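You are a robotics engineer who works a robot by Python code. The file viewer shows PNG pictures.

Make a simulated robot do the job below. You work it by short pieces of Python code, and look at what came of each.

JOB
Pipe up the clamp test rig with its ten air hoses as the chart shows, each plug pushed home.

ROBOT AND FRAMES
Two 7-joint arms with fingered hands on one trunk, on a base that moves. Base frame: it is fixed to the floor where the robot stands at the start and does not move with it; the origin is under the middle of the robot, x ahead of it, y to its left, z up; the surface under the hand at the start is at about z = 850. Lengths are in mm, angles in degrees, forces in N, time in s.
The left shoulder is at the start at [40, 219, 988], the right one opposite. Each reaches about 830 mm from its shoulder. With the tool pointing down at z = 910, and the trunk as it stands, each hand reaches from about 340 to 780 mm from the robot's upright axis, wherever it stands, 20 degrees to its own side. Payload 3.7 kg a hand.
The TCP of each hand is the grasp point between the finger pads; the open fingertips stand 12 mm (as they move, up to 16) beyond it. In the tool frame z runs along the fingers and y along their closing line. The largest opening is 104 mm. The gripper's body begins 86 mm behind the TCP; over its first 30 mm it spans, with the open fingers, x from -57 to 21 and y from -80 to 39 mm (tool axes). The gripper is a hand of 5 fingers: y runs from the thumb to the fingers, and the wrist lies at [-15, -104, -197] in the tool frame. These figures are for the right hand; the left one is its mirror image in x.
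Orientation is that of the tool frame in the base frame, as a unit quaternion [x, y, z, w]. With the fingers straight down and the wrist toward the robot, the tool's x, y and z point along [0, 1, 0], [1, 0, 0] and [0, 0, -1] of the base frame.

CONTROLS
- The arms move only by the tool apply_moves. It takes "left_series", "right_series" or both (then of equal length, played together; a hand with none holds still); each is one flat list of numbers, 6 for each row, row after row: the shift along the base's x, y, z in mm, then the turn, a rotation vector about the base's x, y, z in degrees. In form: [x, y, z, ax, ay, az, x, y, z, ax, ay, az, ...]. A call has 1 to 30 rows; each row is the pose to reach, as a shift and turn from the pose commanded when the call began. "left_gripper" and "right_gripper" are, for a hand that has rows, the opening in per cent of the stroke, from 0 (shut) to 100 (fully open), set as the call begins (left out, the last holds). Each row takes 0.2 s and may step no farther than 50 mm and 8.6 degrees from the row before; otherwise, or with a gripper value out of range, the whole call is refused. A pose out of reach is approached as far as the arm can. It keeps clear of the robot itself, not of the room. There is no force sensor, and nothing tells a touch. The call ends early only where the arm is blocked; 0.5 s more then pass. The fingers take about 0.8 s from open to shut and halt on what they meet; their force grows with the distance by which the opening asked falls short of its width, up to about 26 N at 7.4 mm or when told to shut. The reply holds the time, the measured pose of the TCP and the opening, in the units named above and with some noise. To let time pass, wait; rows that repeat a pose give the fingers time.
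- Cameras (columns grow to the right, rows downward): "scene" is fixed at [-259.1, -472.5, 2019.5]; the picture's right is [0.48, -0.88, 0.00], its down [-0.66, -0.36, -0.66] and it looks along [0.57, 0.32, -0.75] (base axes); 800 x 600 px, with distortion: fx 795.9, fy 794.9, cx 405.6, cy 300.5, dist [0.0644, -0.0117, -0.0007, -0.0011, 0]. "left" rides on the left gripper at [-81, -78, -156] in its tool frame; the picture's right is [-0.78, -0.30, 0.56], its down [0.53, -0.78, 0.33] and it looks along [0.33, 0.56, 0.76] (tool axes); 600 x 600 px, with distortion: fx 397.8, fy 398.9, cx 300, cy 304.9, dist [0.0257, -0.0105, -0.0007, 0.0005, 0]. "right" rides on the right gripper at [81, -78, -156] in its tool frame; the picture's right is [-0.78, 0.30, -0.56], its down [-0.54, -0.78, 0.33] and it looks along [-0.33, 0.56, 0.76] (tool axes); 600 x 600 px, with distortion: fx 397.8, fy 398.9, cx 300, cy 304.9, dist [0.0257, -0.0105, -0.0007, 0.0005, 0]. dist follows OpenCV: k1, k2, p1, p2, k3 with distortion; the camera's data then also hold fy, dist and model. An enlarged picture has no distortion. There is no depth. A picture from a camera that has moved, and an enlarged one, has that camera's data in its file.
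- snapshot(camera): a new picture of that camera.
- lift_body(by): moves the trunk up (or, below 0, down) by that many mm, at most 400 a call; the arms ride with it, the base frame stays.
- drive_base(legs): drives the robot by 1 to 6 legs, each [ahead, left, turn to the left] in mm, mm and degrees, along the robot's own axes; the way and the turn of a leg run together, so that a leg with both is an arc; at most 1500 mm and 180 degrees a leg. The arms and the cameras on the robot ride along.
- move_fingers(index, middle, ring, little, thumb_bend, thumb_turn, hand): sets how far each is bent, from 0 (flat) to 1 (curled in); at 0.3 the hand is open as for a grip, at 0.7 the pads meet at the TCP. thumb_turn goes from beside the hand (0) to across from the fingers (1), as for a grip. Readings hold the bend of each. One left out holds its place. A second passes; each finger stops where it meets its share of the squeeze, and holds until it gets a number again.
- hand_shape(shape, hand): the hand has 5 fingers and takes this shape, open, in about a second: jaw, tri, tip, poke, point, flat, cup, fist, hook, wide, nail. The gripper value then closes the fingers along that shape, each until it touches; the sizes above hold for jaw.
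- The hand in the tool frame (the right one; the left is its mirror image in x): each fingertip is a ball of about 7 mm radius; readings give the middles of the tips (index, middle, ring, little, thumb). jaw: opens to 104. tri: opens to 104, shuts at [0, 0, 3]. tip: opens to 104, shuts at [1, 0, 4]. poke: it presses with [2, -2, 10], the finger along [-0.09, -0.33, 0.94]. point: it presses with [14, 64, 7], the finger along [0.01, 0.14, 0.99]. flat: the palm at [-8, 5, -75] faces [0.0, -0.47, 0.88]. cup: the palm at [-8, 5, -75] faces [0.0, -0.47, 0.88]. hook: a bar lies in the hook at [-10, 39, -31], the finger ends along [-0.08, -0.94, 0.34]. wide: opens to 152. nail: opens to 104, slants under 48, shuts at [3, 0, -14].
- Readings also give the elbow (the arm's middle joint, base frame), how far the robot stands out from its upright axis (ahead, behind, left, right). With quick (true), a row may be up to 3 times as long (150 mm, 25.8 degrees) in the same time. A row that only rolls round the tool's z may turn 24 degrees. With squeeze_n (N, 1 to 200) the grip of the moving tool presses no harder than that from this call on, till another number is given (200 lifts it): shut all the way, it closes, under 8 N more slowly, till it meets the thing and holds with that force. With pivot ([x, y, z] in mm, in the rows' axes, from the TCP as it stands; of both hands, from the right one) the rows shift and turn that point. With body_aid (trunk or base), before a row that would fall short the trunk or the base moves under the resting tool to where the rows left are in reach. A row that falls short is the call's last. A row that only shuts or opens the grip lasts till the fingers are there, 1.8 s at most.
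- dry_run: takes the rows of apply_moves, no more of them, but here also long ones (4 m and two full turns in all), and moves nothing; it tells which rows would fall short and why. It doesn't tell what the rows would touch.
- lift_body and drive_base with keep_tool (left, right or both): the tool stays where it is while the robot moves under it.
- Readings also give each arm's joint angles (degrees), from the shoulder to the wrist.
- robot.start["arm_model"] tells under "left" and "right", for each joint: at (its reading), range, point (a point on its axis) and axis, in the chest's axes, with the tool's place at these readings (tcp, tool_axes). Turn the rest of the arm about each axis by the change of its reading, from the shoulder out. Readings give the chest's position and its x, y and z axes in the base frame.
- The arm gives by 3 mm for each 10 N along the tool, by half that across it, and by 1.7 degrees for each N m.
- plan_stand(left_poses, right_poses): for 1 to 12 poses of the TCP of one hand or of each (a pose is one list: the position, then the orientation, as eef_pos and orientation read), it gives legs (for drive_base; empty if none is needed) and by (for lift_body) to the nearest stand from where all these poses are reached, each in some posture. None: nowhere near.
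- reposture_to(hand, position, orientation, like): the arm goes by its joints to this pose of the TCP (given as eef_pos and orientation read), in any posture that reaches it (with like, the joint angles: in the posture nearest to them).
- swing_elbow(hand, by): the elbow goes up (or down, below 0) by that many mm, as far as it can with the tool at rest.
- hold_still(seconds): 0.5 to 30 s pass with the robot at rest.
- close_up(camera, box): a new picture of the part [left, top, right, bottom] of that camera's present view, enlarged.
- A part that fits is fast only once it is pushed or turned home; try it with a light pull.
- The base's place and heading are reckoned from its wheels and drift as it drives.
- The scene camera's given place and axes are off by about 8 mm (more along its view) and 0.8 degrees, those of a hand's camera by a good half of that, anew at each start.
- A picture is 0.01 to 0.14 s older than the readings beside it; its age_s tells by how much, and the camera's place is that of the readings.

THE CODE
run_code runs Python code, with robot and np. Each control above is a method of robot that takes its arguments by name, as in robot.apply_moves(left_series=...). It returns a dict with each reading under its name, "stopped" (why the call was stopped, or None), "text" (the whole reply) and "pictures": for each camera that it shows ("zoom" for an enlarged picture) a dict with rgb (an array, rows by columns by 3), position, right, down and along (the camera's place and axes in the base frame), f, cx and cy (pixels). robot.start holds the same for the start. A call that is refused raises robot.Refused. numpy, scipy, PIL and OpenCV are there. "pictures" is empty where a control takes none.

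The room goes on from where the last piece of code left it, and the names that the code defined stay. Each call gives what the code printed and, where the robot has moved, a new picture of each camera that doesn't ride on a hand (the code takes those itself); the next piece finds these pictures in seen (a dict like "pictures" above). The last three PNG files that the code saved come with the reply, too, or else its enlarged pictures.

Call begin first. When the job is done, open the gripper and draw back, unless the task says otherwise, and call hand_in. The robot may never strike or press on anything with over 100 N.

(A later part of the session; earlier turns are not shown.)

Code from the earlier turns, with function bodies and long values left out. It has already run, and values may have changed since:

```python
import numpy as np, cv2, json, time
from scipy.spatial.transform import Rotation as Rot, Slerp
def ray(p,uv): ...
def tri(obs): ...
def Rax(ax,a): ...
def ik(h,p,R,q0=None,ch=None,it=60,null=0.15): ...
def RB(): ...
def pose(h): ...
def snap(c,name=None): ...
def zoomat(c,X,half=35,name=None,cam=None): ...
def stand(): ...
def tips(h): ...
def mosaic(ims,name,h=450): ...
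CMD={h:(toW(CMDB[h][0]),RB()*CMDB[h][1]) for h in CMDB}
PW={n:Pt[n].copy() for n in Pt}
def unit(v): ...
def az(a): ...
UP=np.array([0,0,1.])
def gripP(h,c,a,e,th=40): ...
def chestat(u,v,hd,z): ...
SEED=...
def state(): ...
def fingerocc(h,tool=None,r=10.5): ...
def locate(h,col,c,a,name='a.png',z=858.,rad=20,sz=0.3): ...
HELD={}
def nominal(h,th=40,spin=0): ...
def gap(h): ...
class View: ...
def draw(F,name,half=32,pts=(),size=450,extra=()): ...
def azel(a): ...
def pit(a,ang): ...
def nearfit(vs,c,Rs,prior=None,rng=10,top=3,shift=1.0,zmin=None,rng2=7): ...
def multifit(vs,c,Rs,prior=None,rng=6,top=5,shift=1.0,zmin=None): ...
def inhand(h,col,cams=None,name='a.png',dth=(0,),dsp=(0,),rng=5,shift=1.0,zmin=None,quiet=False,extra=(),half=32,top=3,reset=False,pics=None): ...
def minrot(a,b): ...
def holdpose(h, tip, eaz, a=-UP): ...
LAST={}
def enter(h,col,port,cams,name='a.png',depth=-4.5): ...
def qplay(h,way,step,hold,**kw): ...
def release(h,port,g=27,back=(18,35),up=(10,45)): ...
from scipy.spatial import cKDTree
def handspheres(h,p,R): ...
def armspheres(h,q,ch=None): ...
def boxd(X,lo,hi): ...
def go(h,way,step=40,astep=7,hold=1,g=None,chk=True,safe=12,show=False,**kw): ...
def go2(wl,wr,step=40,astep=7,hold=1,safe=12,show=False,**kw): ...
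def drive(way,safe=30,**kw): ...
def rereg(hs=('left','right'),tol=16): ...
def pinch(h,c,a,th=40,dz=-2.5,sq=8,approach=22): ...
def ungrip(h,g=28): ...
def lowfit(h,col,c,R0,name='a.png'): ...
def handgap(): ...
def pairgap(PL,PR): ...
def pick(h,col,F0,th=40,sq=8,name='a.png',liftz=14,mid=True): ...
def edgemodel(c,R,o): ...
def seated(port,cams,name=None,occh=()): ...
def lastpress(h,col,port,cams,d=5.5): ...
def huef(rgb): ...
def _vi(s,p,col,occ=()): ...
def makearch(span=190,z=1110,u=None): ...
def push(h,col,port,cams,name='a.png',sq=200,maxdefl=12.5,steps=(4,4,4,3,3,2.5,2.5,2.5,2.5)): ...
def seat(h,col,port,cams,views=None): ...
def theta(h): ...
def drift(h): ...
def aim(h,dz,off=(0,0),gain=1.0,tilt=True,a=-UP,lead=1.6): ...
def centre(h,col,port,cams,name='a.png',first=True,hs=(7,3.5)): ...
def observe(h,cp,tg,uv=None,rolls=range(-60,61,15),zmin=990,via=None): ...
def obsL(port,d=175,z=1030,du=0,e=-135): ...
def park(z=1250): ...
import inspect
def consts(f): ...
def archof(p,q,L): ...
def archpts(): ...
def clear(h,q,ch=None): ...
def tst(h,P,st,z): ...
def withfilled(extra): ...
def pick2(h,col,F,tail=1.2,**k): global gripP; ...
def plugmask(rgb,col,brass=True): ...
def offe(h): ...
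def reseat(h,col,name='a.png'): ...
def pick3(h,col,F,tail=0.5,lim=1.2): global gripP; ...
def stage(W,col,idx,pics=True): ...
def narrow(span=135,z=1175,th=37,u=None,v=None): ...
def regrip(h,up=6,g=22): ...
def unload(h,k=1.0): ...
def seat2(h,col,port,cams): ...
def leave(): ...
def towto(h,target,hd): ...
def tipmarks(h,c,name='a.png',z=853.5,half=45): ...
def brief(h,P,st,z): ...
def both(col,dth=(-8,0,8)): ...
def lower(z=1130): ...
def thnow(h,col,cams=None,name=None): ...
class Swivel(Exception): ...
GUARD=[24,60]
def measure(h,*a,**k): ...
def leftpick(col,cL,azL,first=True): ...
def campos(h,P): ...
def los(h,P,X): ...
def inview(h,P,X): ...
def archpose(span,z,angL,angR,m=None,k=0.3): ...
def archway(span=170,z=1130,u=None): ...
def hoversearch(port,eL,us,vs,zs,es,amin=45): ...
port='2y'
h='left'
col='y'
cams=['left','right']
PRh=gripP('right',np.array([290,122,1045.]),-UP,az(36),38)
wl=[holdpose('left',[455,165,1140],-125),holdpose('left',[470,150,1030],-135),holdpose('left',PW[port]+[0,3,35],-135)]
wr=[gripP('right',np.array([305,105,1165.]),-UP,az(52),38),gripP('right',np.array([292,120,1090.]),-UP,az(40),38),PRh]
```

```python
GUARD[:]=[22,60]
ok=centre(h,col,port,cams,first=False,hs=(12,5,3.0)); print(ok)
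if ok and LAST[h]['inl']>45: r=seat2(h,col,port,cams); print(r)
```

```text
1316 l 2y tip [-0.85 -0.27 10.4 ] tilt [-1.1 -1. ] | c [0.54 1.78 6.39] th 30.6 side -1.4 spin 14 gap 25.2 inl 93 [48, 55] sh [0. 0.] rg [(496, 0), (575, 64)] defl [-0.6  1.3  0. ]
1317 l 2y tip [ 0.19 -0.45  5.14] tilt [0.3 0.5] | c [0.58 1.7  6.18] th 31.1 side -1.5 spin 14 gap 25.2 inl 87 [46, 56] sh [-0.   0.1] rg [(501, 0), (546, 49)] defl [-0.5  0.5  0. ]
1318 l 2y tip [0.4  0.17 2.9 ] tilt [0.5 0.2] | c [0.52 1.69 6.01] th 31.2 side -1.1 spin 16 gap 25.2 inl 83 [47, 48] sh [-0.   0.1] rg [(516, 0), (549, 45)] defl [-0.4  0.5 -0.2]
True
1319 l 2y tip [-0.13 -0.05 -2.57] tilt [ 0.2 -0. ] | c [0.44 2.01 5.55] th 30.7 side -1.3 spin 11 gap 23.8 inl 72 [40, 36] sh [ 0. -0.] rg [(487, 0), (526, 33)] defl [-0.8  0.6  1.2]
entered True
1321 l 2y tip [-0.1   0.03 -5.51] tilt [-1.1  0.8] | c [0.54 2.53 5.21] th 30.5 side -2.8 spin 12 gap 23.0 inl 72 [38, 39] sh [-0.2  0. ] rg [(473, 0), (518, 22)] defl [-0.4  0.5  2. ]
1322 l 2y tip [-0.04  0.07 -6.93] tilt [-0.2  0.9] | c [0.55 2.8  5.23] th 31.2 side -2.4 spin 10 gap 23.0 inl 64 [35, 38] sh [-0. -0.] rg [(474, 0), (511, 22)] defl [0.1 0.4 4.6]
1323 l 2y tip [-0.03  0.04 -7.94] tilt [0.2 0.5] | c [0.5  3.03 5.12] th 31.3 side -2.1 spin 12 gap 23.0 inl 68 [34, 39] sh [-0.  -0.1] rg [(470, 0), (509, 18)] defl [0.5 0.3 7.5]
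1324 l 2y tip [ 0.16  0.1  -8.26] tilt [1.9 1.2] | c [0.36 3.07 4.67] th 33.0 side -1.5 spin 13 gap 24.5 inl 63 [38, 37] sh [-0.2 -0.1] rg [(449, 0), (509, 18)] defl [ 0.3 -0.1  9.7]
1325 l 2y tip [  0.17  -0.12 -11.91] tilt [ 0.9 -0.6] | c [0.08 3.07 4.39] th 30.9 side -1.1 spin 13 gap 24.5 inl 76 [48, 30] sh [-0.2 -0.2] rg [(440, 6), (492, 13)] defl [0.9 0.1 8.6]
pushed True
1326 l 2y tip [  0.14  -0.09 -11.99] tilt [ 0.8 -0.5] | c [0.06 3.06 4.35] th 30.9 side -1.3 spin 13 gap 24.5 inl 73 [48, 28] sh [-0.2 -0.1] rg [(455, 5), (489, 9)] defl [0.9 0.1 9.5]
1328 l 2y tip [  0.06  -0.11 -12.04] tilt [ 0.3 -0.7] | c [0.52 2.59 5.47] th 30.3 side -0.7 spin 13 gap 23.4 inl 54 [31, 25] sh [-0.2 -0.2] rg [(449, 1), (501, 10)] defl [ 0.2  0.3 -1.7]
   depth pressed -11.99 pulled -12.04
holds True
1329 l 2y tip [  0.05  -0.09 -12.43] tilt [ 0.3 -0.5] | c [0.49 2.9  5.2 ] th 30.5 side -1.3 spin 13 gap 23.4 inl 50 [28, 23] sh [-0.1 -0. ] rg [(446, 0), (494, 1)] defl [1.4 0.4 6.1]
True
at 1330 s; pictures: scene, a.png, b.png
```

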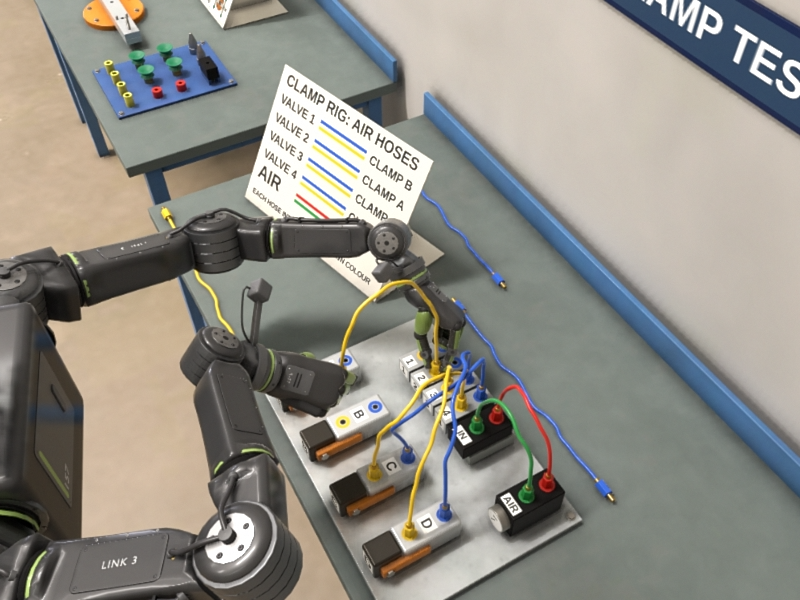

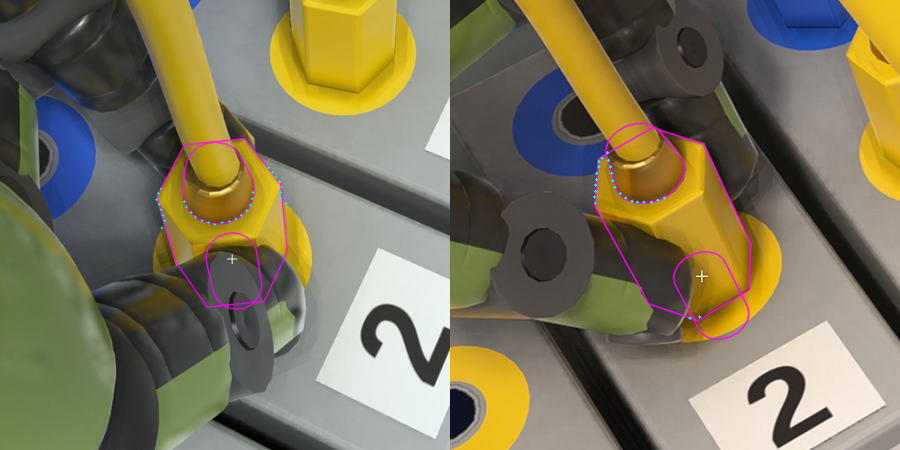

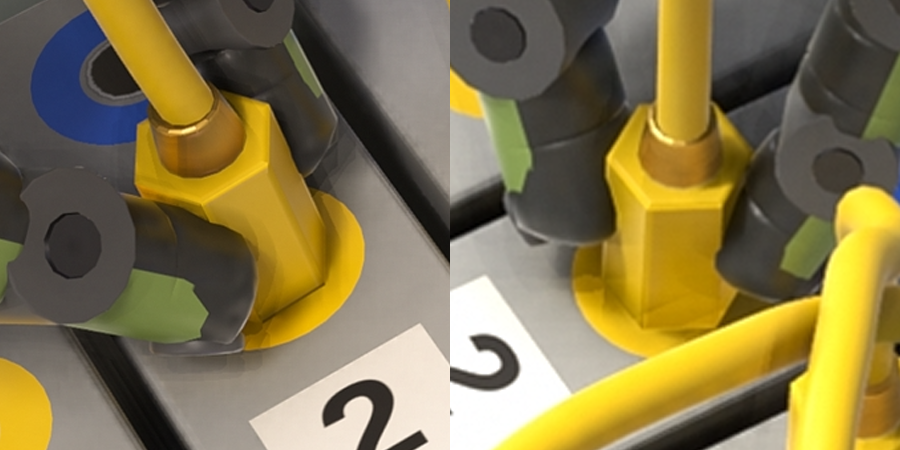

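```python
release(h,port,g=24,back=(18,40),up=(10,50))
_=seated(port,['left','right','scene'],'b.png',occh=['left','right'])
inhand('right','y',['right'],dth=(-16,-8,0,8,16),dsp=(-10,0,10),name=None)
port='Ay'; h='right'; cams=['right','left']; X=PW[port]+[0,0,10]
PLo=obsL(port,d=175,z=1030,du=-10,e=-122); print(inview('left',PLo,X))
wl=[gripP('left',[480,235,1070],-UP,az(-130),36),gripP('left',[370,360,1080],-UP,az(-122),40),PLo]
wr=[CMD['right'],holdpose('right',[290,185,1010],50),holdpose('right',PW[port]+[0,-2,32],62)]
print([round(pairgap(a,b)) for a,b in zip(wl,wr)],brief('right',wr[-1],stand(),1120))
go2(wl,wr,step=22,hold=2,show=True)
M=measure(h,col,port,cams,dth=(-8,-4,0,4,8),dsp=(-10,0,10),top=3,rng=8)
```

```text
2y gap under body -0.14 mm tilt [-0.2  0. ] score 0.80 ['left', 'right', 'scene']
1334 right c [-0.26  0.08  5.39] th 44.4 side 4.6 spin -21 off e 0.7 al 2.1 gap 25.7 | tilt [-2.5  -7.58] inl 29 [34] sh []
[407.27 302.74]
[207, 184, 164] r e0 m24 a116 c249 r52 p120 t117 w582
left chart 94 rig 73 top 169 wall 324 plugs 57 arch 63
right chart 249 rig 52 top 117 wall 582 plugs 116 arch 42
1339 r Ay tip [ 0.17  6.58 32.76] tilt [-2.8  7.5] | c [ 1.59 -0.21  8.34] th 38.9 side -1.2 spin -24 gap 26.3 inl 114 [44, 91] sh [ 0.  -0.5] rg [(301, 0), (658, 90)] defl [0.1 2.2 1.3]
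at 1339 s; pictures: scene, b.png, a.png
```

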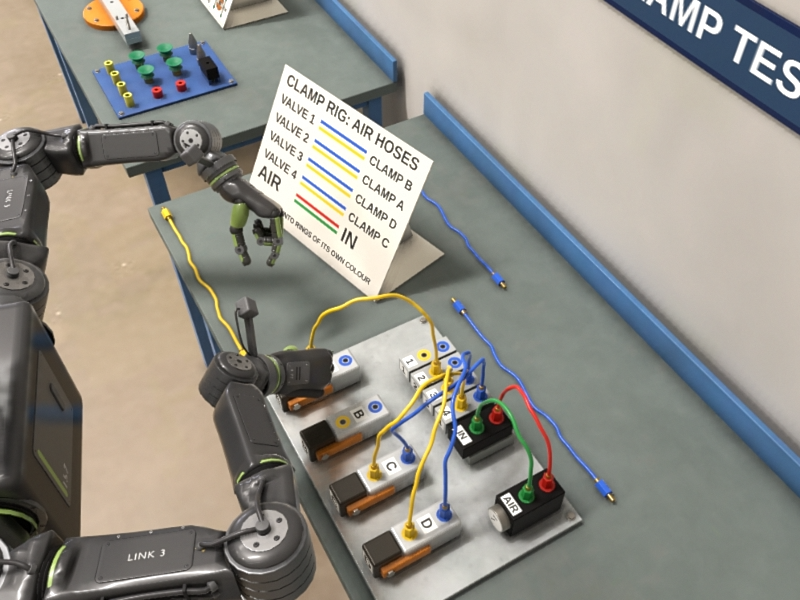

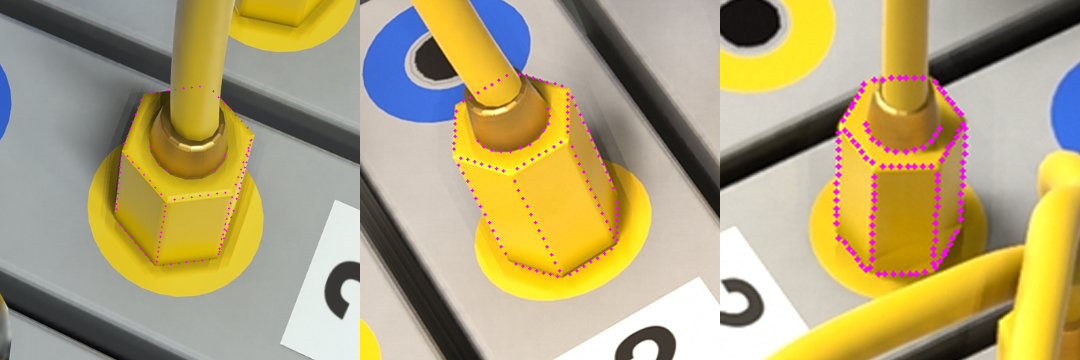

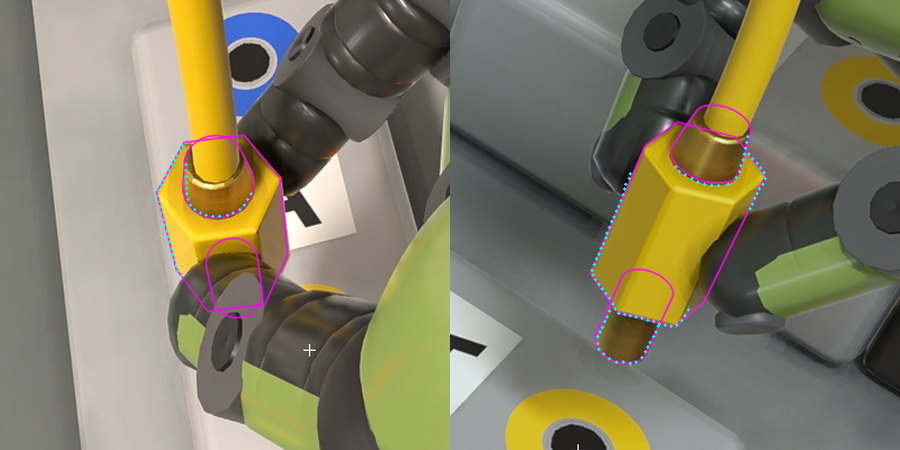

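```python
print(offe(h))
ok=centre(h,col,port,cams,first=False,hs=(12,5,3.0)); print(ok,offe(h))
if ok and LAST[h]['inl']>45:
    r=enter(h,col,port,cams); print('entered',r,offe(h))
```

```text
(4.269630457331463, 2.8402824450621518)
1340 r Ay tip [-0.53 -1.23 12.28] tilt [0.7 0.2] | c [ 1.61 -0.15  8.64] th 38.5 side -0.9 spin -25 gap 23.5 inl 92 [40, 74] sh [ 0.  -0.4] rg [(335, 10), (570, 73)] defl [-0.9  0.9  1.5]
1342 r Ay tip [1.19 0.65 5.2 ] tilt [0.9 2.2] | c [ 2.36 -0.31  8.41] th 36.1 side -1.1 spin -25 gap 23.5 inl 104 [45, 83] sh [-0.  -0.1] rg [(292, 14), (523, 62)] defl [-0.2  0.2  1.1]
1345 r Ay tip [0.62 1.67 2.71] tilt [-0.5  1.4] | c [ 2.85 -0.57  9.05] th 33.9 side -2.3 spin -26 gap 23.1 inl 96 [45, 75] sh [ 0.1 -0.2] rg [(298, 16), (541, 62)] defl [0.5 0.5 1. ]
1346 r Ay tip [0.26 0.69 2.59] tilt [0.  2.9] | c [ 3.22 -0.68  8.73] th 32.3 side -2.5 spin -26 gap 23.1 inl 95 [43, 72] sh [-0.1 -0.1] rg [(357, 15), (516, 46)] defl [0.9 1.  0.9]
True (4.854622449175097, 3.0592163891981135)
1347 r Ay tip [-3.06 -5.86 -5.07] tilt [-6.7 -8.7] | c [ 3.   -0.94  8.96] th 45.8 side -3.1 spin 23 gap 10.4 inl 11 [10, 4] sh [-0.1 -0.1] rg [(297, 9), (529, 39)] defl [1.4 0.7 0.3]
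entered True (4.932034173048696, 3.6145009354517725)
at 1347 s; pictures: scene, a.png
```

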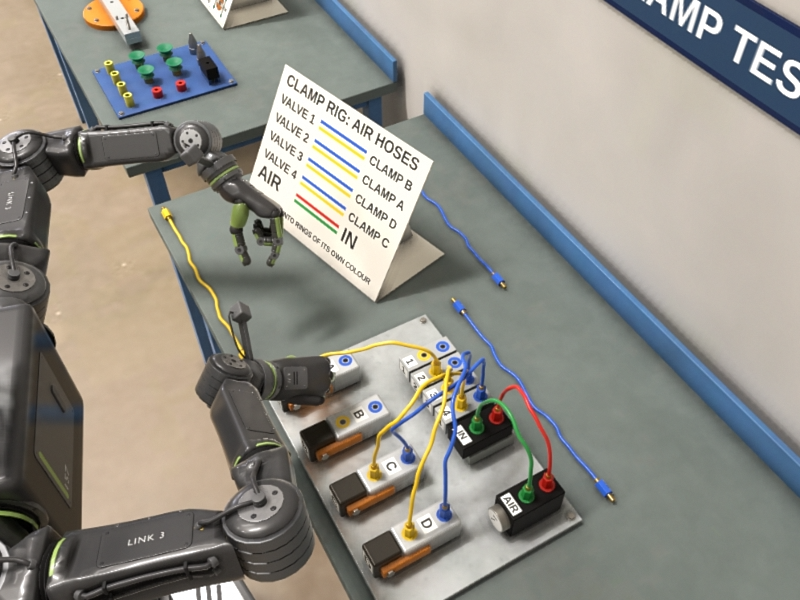

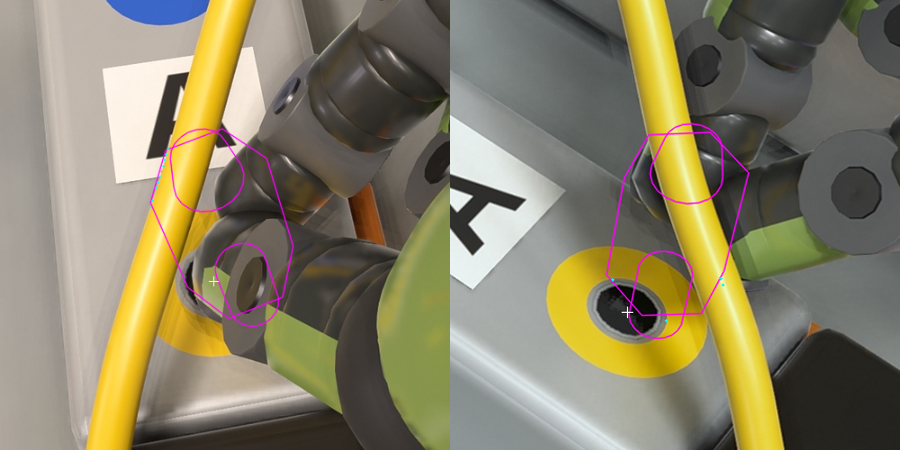

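```python
qplay('right',[(CMD['right'][0]+[-8,-15,10],None),(CMD['right'][0]+[-20,-50,60],None)],15,2,right_gripper=26,squeeze_n=200)
pl=snap('left'); pr=snap('right'); zs=zoomat('scene',np.array([260,280,880.]),160)
mosaic([pl['rgb'],pr['rgb'],zs['rgb']],'c.png',600)
```

```text
at 1349 s; pictures: scene, c.png
```

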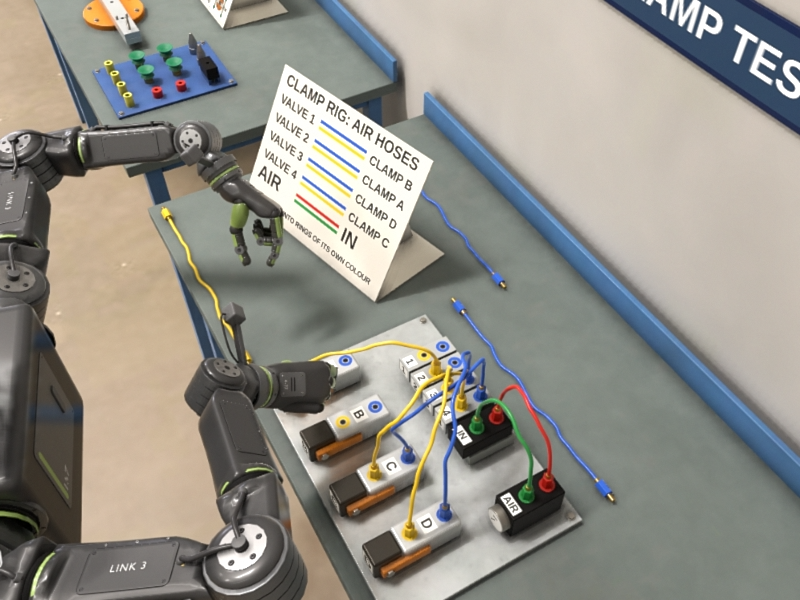

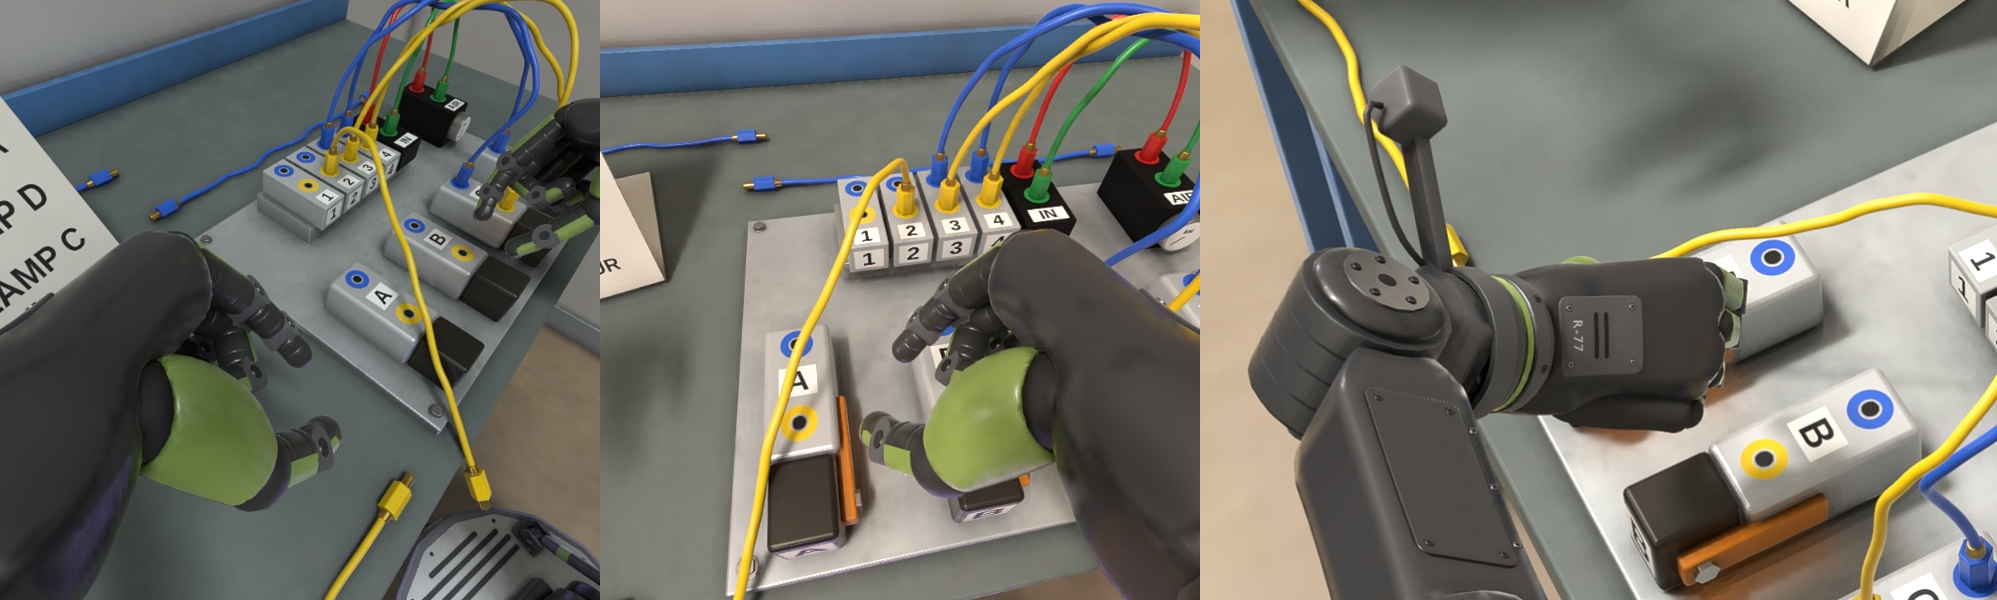

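```python
go('right',[gripP('right',np.array([225,110,1040.]),-UP,az(75),38)],step=25,hold=3,show=True)
pl=snap('left'); pr=snap('right'); sc=snap('scene')
mosaic([pl['rgb'],pr['rgb'],sc['rgb']],'c.png',600)
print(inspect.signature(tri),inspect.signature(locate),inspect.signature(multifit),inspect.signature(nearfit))
```

```text
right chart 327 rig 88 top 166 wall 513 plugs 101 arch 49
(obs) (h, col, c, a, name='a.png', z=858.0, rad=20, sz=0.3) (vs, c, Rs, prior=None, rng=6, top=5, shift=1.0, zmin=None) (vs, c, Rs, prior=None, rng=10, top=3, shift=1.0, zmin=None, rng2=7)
at 1351 s; pictures: scene, c.png
```

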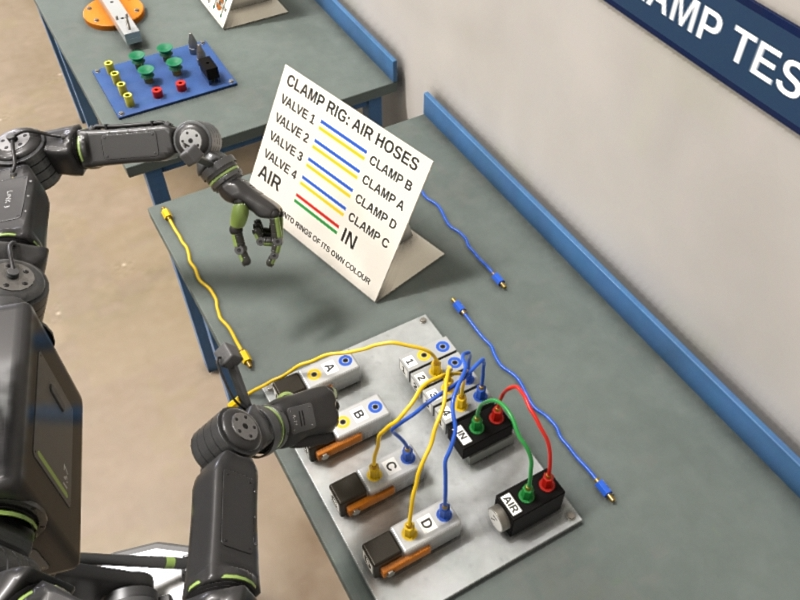

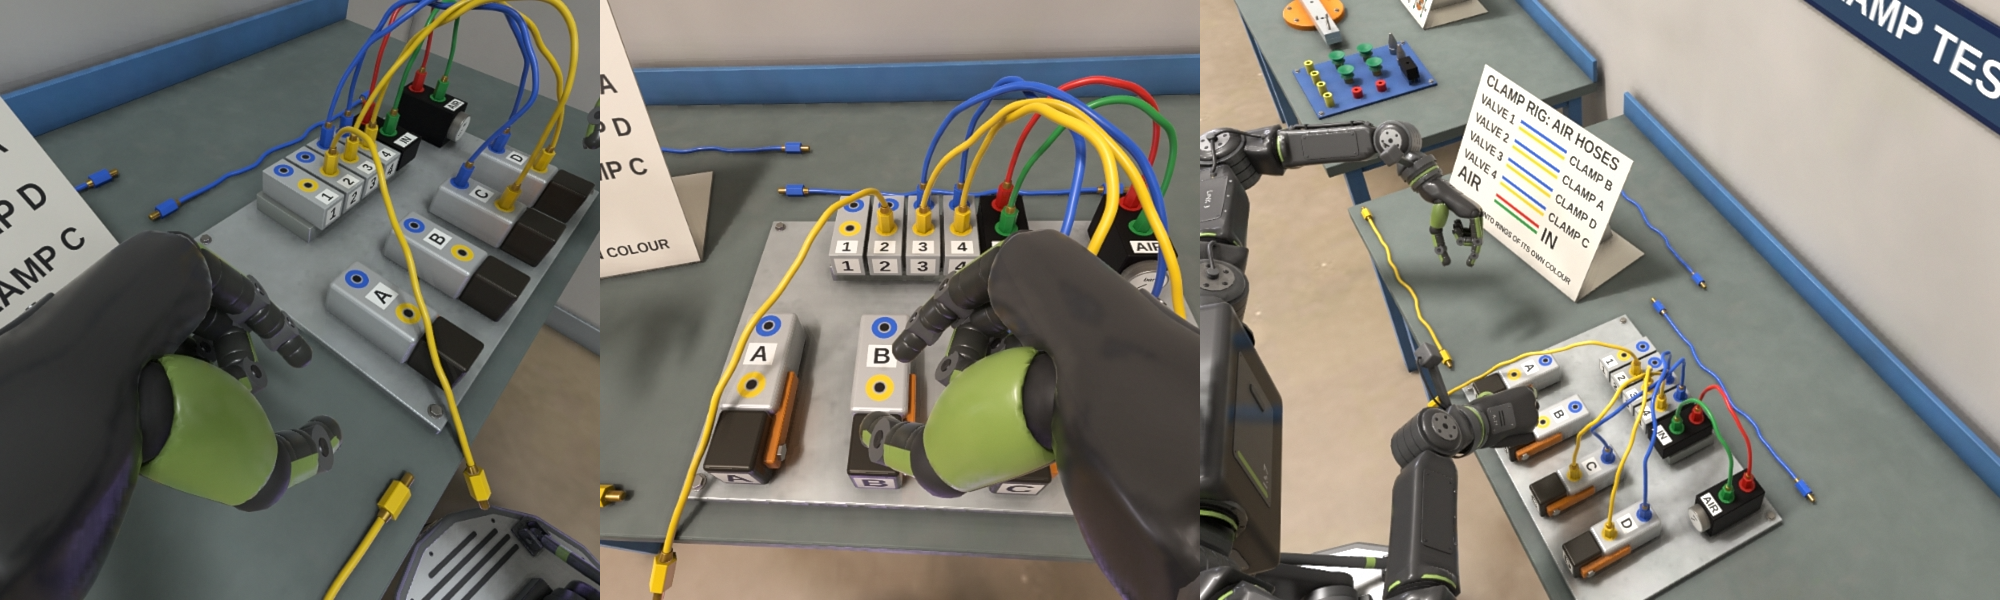

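```python
def tri2(obs):
    A=np.zeros((3,3)); b=np.zeros(3)
    for p_,uv in obs:
        r=ray(p_,uv); o,d=r if isinstance(r,tuple) else (np.array(p_['position'],float),r)
        d=unit(d); M_=np.eye(3)-np.outer(d,d); A+=M_; b+=M_@o
    return np.linalg.solve(A,b)
cF=tri2([(pl,(478,484)),(pr,(62,572))]); tl=tri2([(pl,(472,464)),(pr,(68,550))]); print(cF,tl,azel(cF-tl))
for uvl,uvr in (((445,390),(97,455)),((428,335),(115,385))): print('hose',tri2([(pl,uvl),(pr,uvr)]))
def airfit(col,c,azs,els,cams=('left','right'),name='a.png',rng=10):
    vs=[View(zoomat(k,c,38),col,fingerocc(k) if k!='scene' else ()) for k in cams]
    Rs=[]
    for a_ in azs:
        for e_ in els:
            a=np.array([np.cos(np.radians(e_))*np.cos(np.radians(a_)),np.cos(np.radians(e_))*np.sin(np.radians(a_)),np.sin(np.radians(e_))])
            Q=minrot(np.array([0,0,1.]),a)
            for sp in (0,20,40): Rs.append(Rax(a,sp)*Q)
    F=multifit(vs,c,Rs,rng=rng,top=5,shift=1.5); draw(F,name,half=38)
    print('air plug',F['c'],azel(F['a']),'inl',F['inl'],F['n'],'sh',F['sh']); return F
Fa=airfit('y',cF,(145,160,175),(-10,-25,-40,-55))
```

```text
<string>:106: RuntimeWarning: invalid value encountered in arcsin
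[155.09 302.58 835.35] [169.12 297.04 847.51] [158.46    nan]
hose [226.72 277.2  889.4 ]
hose [267.12 262.72 923.85]
air plug [156.4  303.14 837.38] [162.76 -40.21] inl 213 [140, 105] sh [[ 0.    0.  ]
 [-1.94 -1.18]]
at 1351 s; pictures: a.png
```

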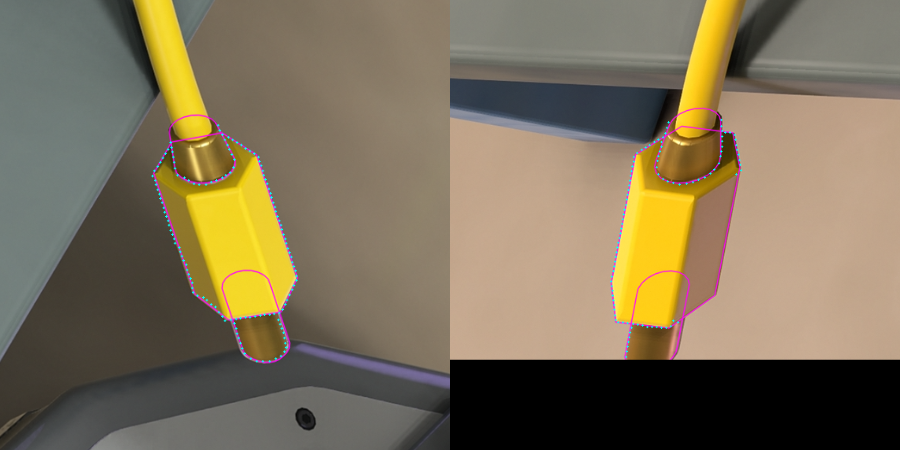

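```python
aF=unit(Fa['a']); cF=Fa['c']; e0=unit(-UP-aF*(-UP@aF))
def airP(h,roll,c=None,back=0,th=39):
    e=Rax(aF,roll).apply(e0); P=gripP(h,cF if c is None else c,aF,e,th); return (P[0]-P[1].apply([0,0,back]),P[1])
for h_ in ('left','right'):
  for st,z in ((tuple(stand()),1120),((-300,220,-15),1120),((-300,150,10),1120),((-280,120,25),1100),((-300,400,-35),1100)):
    out=[]
    for roll in (-25,0,25):
        P=airP(h_,roll); ch=chestat(*st,z); q,e,m=ik(h_,*P,q0=SEED[h_][0],ch=ch); d=clear(h_,q,ch); out.append('%d: e%.0f m%.0f r%.0f t%.0f a%.0f'%(roll,e,m,d['rig'],d['top'],d['arch']))
    print(h_,np.round(st),' | '.join(out))
for roll in (-25,0,25):
    P=airP('left',roll); Xs,r=handspheres('left',*P); print(roll,np.round((boxd(Xs,np.array([178,-443,800.]),np.array([880,860,850.]))-r)[:8]))
Q=Fa['R']; print('spin of plug vs closing line',[round(np.degrees(np.arctan2(*(Q.inv().apply(airP('left',r_)[1].apply([0,1,0]))[[1,0]])))%60) for r_ in (-25,0,25)])
print('held reference: ',[np.round(np.degrees(np.arctan2(*(nominal(h_,39,spin=30)[1].inv().apply([0,1,0])[[1,0]])))%60) for h_ in ('left','right')])
```

```text
left [-188.  216.  -15.] -25: e22 m0 r20 t20 a97 | 0: e0 m0 r41 t33 a145 | 25: e0 m12 r48 t19 a178
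left [-300  220  -15] -25: e0 m4 r28 t17 a109 | 0: e0 m0 r41 t33 a145 | 25: e0 m20 r48 t19 a178
left [-300  150   10] -25: e0 m0 r28 t17 a109 | 0: e0 m15 r41 t33 a145 | 25: e0 m24 r48 t19 a178
left [-280  120   25] -25: e0 m0 r28 t17 a109 | 0: e0 m14 r41 t33 a145 | 25: e0 m25 r48 t19 a178
left [-300  400  -35] -25: e0 m0 r28 t17 a109 | 0: e0 m0 r41 t33 a145 | 25: e0 m20 r48 t19 a178
right [-188.  216.  -15.] -25: e0 m0 r39 t20 a137 | 0: e55 m0 r41 t36 a123 | 25: e110 m0 r30 t32 a124
right [-300  220  -15] -25: e72 m0 r30 t16 a207 | 0: e96 m0 r61 t52 a226 | 25: e157 m0 r66 t54 a191
right [-300  150   10] -25: e0 m13 r39 t20 a170 | 0: e25 m0 r52 t36 a213 | 25: e89 m0 r45 t33 a213
right [-280  120   25] -25: e0 m21 r39 t20 a105 | 0: e0 m0 r47 t31 a146 | 25: e46 m0 r51 t21 a195
right [-300  400  -35] -25: e37 m0 r45 t21 a229 | 0: e76 m0 r70 t53 a250 | 25: e141 m0 r77 t57 a236
-25 [12. 12. 20.  7. 17. 41. 43. 63.]
0 [ 6. 17.  7. 19. 37. 59. 35. 55.]
25 [ 1. 20. -5. 28. 49. 68. 18. 36.]
spin of plug vs closing line [57, 22, 47]
held reference:  [np.float64(0.0), np.float64(0.0)]
at 1351 s; pictures: none, as the robot has not moved
```

```python
PRo=gripP('right',[300,90,1060],-UP,az(75),38)
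for st,z in (((-300,150,10),1120),((-340,150,10),1120),((-340,150,10),1060),((-300,100,15),1060),((-330,180,5),1060),((-300,60,25),1080),((-260,120,15),1040)):
    out=[]
    for roll,back in ((-10,0),(0,0),(0,60)):
        P=airP('left',roll,back=back); ch=chestat(*st,z); q,e,m=ik('left',*P,q0=SEED['left'][0],ch=ch); out.append('%d/%d: e%.0f m%.0f'%(roll,back,e,m))
    print(st,z,' | '.join(out),np.round(q),brief('left',gripP('left',PW['Ay']+[0,0,12],-UP,az(-105),39),st,z)[:12],brief('right',PRo,st,z)[:16])
```

```text
(-300, 150, 10) 1120 -10/0: e0 m10 | 0/0: e0 m15 | 0/60: e0 m14 [ 106.    3. -117.   82.   92. -101.  132.] l e0 m46 a20 r e0 m37 a2 c383
(-340, 150, 10) 1120 -10/0: e0 m8 | 0/0: e0 m13 | 0/60: e0 m12 [ 102.   -0. -114.   69.   87. -103.  124.] l e0 m38 a20 r e0 m47 a2 c383
(-340, 150, 10) 1060 -10/0: e0 m0 | 0/0: e0 m13 | 0/60: e0 m11 [ 110.   -1. -115.   69.   93. -104.  120.] l e0 m39 a20 r e0 m50 a2 c383
(-300, 100, 15) 1060 -10/0: e0 m0 | 0/0: e0 m15 | 0/60: e0 m14 [ 113.    4. -116.   81.   94. -101.  122.] l e0 m42 a20 r e0 m39 a2 c383
(-330, 180, 5) 1060 -10/0: e0 m0 | 0/0: e0 m13 | 0/60: e0 m0 [ 103.    6. -103.   75.   85. -115.  127.] l e0 m47 a20 r e0 m52 a2 c383
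(-300, 60, 25) 1080 -10/0: e0 m11 | 0/0: e0 m16 | 0/60: e0 m14 [ 107.   -3. -112.   72.   85. -101.  114.] l e0 m26 a20 r e0 m31 a2 c383
(-260, 120, 15) 1040 -10/0: e0 m13 | 0/0: e0 m16 | 0/60: e0 m15 [ 120.    4. -117.   90.  101. -100.  129.] l e0 m48 a20 r e0 m31 a2 c383
at 1351 s; pictures: none, as the robot has not moved
```

```python
go2([gripP('left',[270,420,1120],-UP,az(-100),25)],[gripP('right',[170,-60,1130],-UP,az(80),30)],step=35,show=True)
drive([(-290,140,12)])
PRv=gripP('right',[170,20,990],-UP,az(92),35); Pa=airP('left',0,back=60)
print(inview('right',PRv,cF),round(pairgap(Pa,PRv)),round(pairgap(airP('left',0),PRv)),brief('right',PRv,stand(),1120))
go('right',[gripP('right',[190,20,1080],-UP,az(85),35)],step=35,show=True,hold=2)
rereg(); state()
```

```text
left chart 195 rig 199 top 212 wall 548 plugs 323 arch 355
right chart 433 rig 150 top 223 wall 460 plugs 132 arch 61
drive chart 257 rig 224 top 265 wall 380 plugs 210 arch 132
stand [-289.62  142.13   12.09]
[ -6.7  366.04] 141 122 r e0 m10 a75 c475 r88 p101 t161 w413
right chart 499 rig 173 top 251 wall 425 plugs 158 arch 88
reg [['Ab', '1b'], ['Ay', 'Ab', 'By', 'Bb', '1y', '1b']] [-0.31 -0.17 -2.57] res 1.18
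stand [-290.05  143.22   11.78] chest z 1133.3000000000004
left [  29.68  534.06 1123.9 ] cmd [  30.13  534.57 1123.72] q [ 76.   87.9 -41.  119.5 100.  -77.2  48.5] open 25.7 elbow [-335.07  682.5  1145.7 ]
right [ 190.02   18.26 1083.5 ] cmd [ 188.71   16.39 1083.03] q [ 119.5   78.2  -99.1  129.3 -100.5   60.3  -93.6] open 27.4 elbow [ -67.17 -344.14 1172.2 ]
at 1358 s; pictures: scene
```

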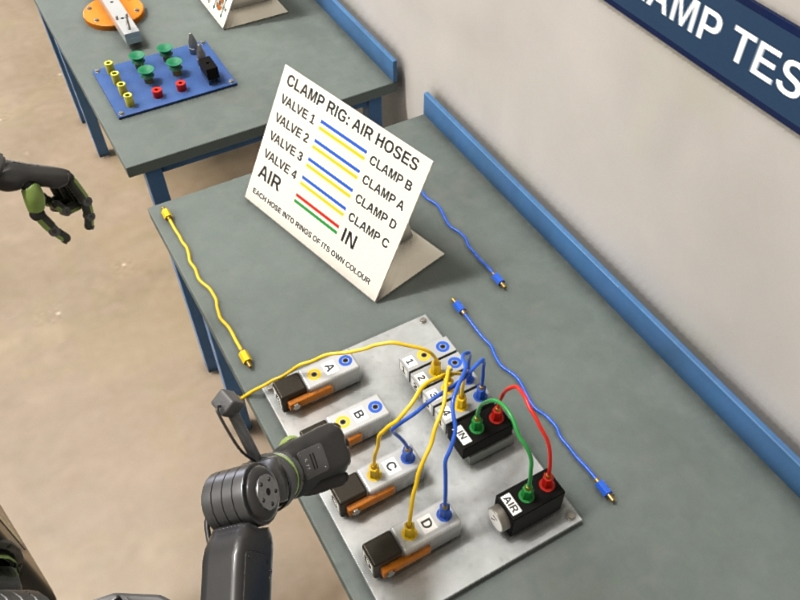

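```python
best=[]
for u in (150,190):
  for v in (40,80):
    for z in (980,1020):
      for e in (100,115,130):
        P=gripP('right',np.array([u,v,z],float),-UP,az(e),35); uv=inview('right',P,cF); q,er,m=ik('right',*P); 
        if er<1 and m>8 and 70<uv[0]<240:
            d=clear('right',q); best.append((round(min(pairgap(Pa,P),pairgap(airP('left',0),P))),round(d['arch']),round(d['rig']),round(m),u,v,z,e,np.round(uv)))
for b in best: print(b)
```

```text
(99, 70, 86, 20, 150, 40, 980, 115, array([111., 274.]))
(95, 90, 124, 11, 150, 40, 1020, 100, array([ 71., 339.]))
(90, 79, 124, 20, 150, 40, 1020, 115, array([124., 297.]))
(86, 63, 122, 10, 150, 40, 1020, 130, array([180., 268.]))
(66, 79, 90, 10, 150, 80, 980, 100, array([ 83., 335.]))
(62, 64, 85, 19, 150, 80, 980, 115, array([133., 295.]))
(56, 53, 83, 15, 150, 80, 980, 130, array([186., 267.]))
(56, 88, 126, 11, 150, 80, 1020, 100, array([100., 356.]))
(51, 72, 124, 19, 150, 80, 1020, 115, array([146., 317.]))
(46, 61, 122, 18, 150, 80, 1020, 130, array([194., 291.]))
(108, 31, 74, 26, 190, 40, 980, 115, array([ 75., 296.]))
(100, 43, 113, 28, 190, 40, 1020, 115, array([ 92., 319.]))
(74, 24, 76, 28, 190, 80, 980, 115, array([ 97., 319.]))
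(68, 16, 76, 11, 190, 80, 980, 130, array([149., 283.]))
(63, 51, 116, 19, 190, 80, 1020, 100, array([ 70., 389.]))
(64, 34, 115, 28, 190, 80, 1020, 115, array([113., 341.]))
(59, 25, 115, 14, 190, 80, 1020, 130, array([160., 306.]))
at 1358 s; pictures: none, as the robot has not moved
```

```python
PRv=gripP('right',np.array([150,40,1010.]),-UP,az(115),35)
Pa=airP('left',0,back=60); Pb=(Pa[0]+[0,20,90],Pa[1])
Rm=Slerp([0,1],Rot.concatenate([CMD['left'][1],Pa[1]]))(0.5)
wl=[(np.array([130,430,1070.]),Rm),Pb,Pa]
go('right',[PRv],step=30,show=True)
print([round(pairgap(w,PRv)) for w in wl])
go('left',wl,g=28,step=30,hold=3,show=True)
state()
Fa=airfit('y',cF,(153,163,173),(-32,-40,-48))
```

```text
right chart 475 rig 115 top 181 wall 420 plugs 118 arch 76
[317, 158, 105]
left chart 294 rig 52 top 91 wall 627 plugs 169 arch 139
stand [-290.05  143.22   11.78] chest z 1135.3000000000004
left [168.06 301.35 901.1 ] cmd [167.8  299.6  899.95] q [ 104.6    2.1 -116.9   82.7   89.6  -99.9  132.5] open 29.1 elbow [  11.91  424.24 1208.6 ]
right [ 152.55   35.87 1012.9 ] cmd [ 150.9    38.08 1013.03] q [ 110.8   80.2 -106.   124.5  -77.8   43.  -139.9] open 27.4 elbow [ -69.18 -350.03 1158.1 ]
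air plug [157.69 303.53 836.31] [162.64 -40.49] inl 219 [99, 138] sh [[ 0.    0.  ]
 [ 0.01 -2.04]]
at 1364 s; pictures: scene, a.png
```

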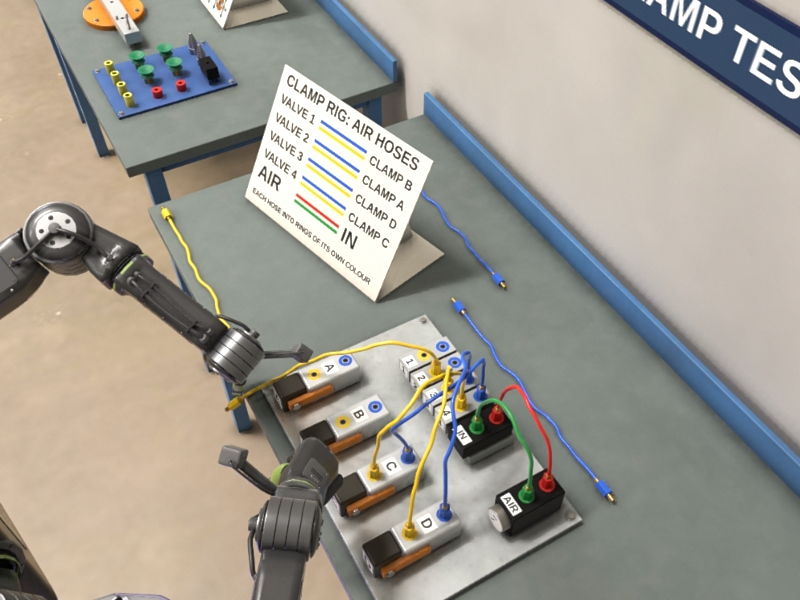

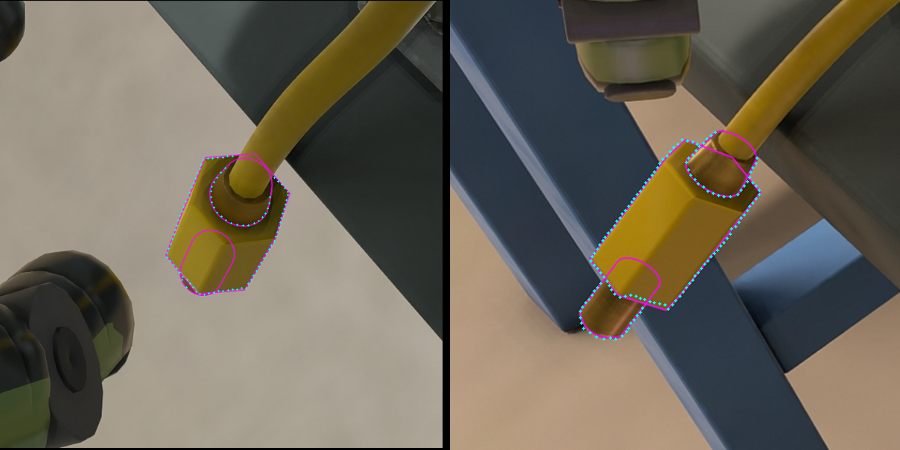

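```python
def setair(F):
    global aF,cF,e0
    aF=unit(F['a']); cF=F['c']; e0=unit(-UP-aF*(-UP@aF))
setair(Fa)
bias=pose('left')[0]-CMD['left'][0]
P=airP('left',0,back=18); go('left',[(P[0]-bias,P[1])],g=26,step=12,hold=3)
Fa=airfit('y',cF,(163,),(-40,),rng=6); setair(Fa)
bias=pose('left')[0]-CMD['left'][0]
P=airP('left',0,c=cF+0.8*e0-0.5*aF); go('left',[(P[0]-bias,P[1])],step=6,hold=3)
Fa=airfit('y',cF,(163,),(-40,),rng=5)
p,R=pose('left'); HELD['left']=(R.inv().apply(Fa['c']-p),R.inv()*Fa['R']); print(HELD['left'][0],offe('left'),tips('left')[[0,4]],theta('left'))
```

```text
air plug [156.86 303.63 834.65] [163.54 -40.28] inl 138 [81, 63] sh [[ 0.    0.  ]
 [-0.1  -0.64]]
air plug [157.23 304.43 833.81] [163.1  -40.24] inl 112 [84, 48] sh [[ 0.    0.  ]
 [ 0.04 -0.74]]
[-1.2  -1.37  4.64] (1.1582951227230802, 0.46577550662953404) [[ -0.3  19.6   4. ]
 [ -0.9 -21.6   3.1]] 39.14437241468166
at 1367 s; pictures: scene, a.png
```

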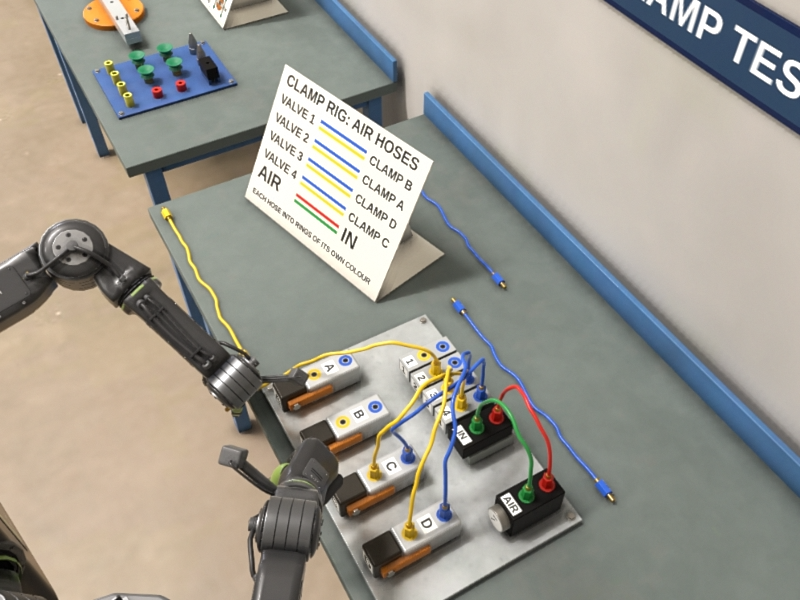

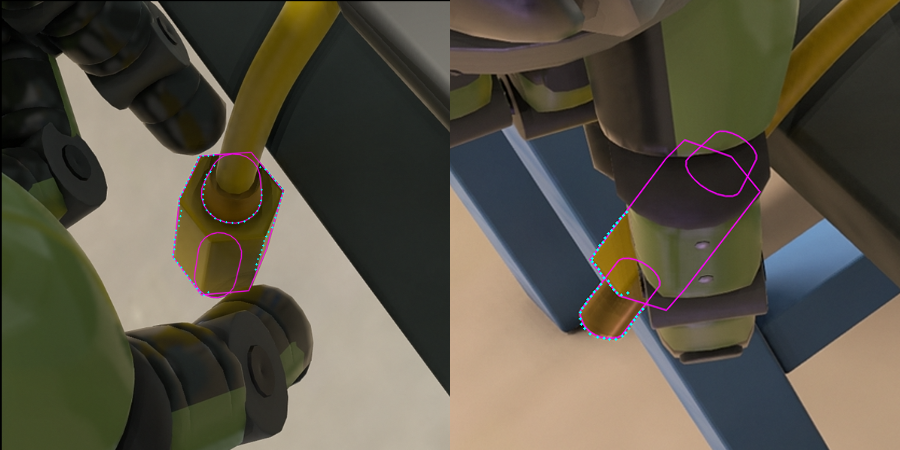

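```python
qplay('left',[(CMD['left'][0]+2.0*e0,None)],3,3)
qplay('left',[(None,None)],3,6,left_gripper=0,squeeze_n=7)
qplay('left',[(None,None)],3,2,left_gripper=0,squeeze_n=12)
p,R=pose('left'); HELD['left']=(R.inv().apply(Fa['c']-p),R.inv()*Fa['R'])
inhand('left','y',['left','right'],dth=(-6,0,6),dsp=(-30,-20,-10,0,10,20),shift=2,name='a.png')
```

```text
1371 left c [-0.32 -0.61  1.37] th 39.8 side -0.3 spin 7 off e -1.9 al -1.1 gap 24.4 | tilt [-42.45  12.27] inl 83 [40, 50] sh [0.85 0.12]
at 1371 s; pictures: scene, a.png
```

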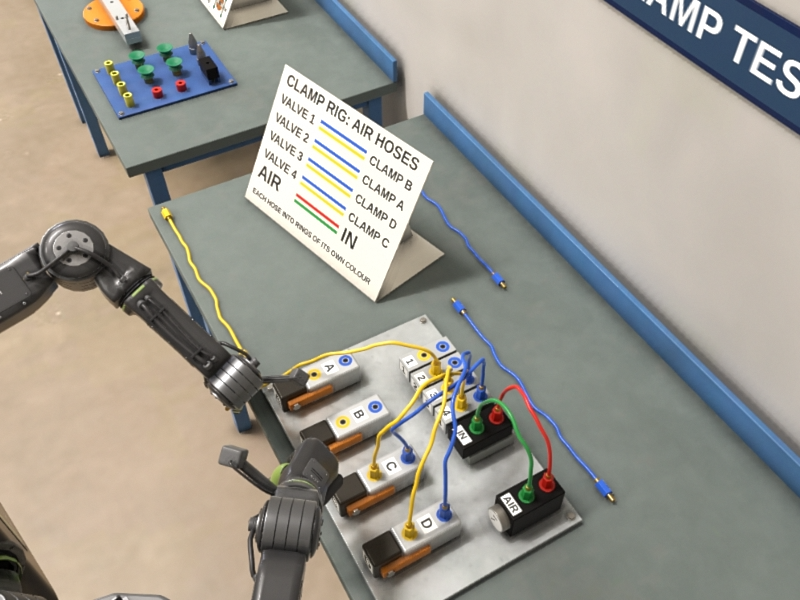

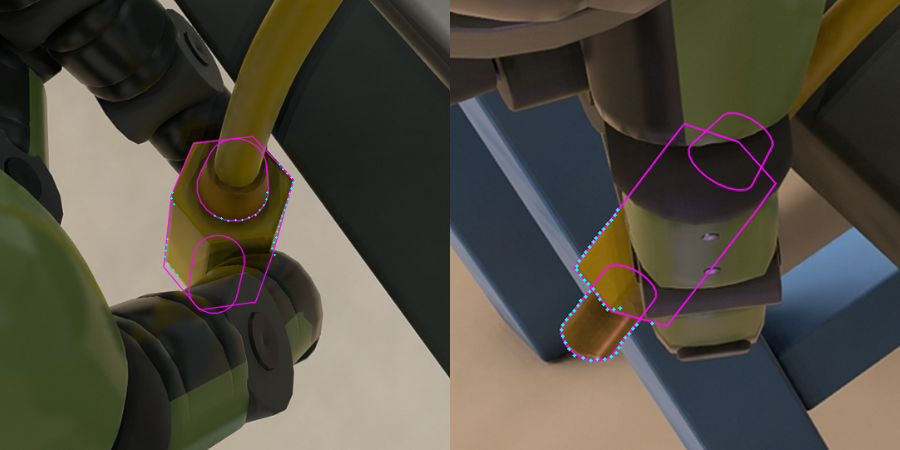

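```python
def pitchP(c,azp,el,h='left',th=39.5):
    a,e=pit(az(azp),el); return gripP(h,np.array(c,float),a,e,th)
port='Ay'; h='left'; cams=['left','right']; X=PW[port]+[0,0,10]
wl=[pitchP([158,303,885],163,42),pitchP([205,282,950],160,62),gripP('left',np.array([255,258,980.]),-UP,az(-50),39.5),holdpose('left',[283,247,950],-95),holdpose('left',PW[port]+[0,2,32],-108)]
PRo=gripP('right',np.array([232,105,1010.]),-UP,az(72),36)
print([round(pairgap(w,CMD['right'])) for w in wl],round(pairgap(wl[-1],PRo)),inview('right',PRo,X),brief('right',PRo,stand(),1130))
ok=go('left',wl,step=18,astep=6,hold=1,show=True); print(gap('left'))
if ok:
    go('right',[PRo],step=35,hold=2,show=True)
    M=measure(h,col,port,cams,dth=(-8,-4,0,4,8),dsp=(-10,0,10),top=3,rng=8)
```

```text
[108, 136, 192, 214, 221] 147 [113.19 368.2 ] r e0 m16 a35 c390 r103 p91 t179 w499
left chart 188 rig 43 top 46 wall 547 plugs 154 arch 147
24.397950733616952
right chart 390 rig 103 top 179 wall 425 plugs 91 arch 35
1380 l Ay tip [-0.82  2.62 31.78] tilt [-1.3 -0.8] | c [-0.65 -0.7   1.83] th 38.9 side -1.3 spin 3 gap 24.4 inl 104 [44, 71] sh [-0.3  0.2] rg [(622, 0), (531, 89)] defl [ 0.   1.5 -0.1]
at 1380 s; pictures: scene, a.png
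```

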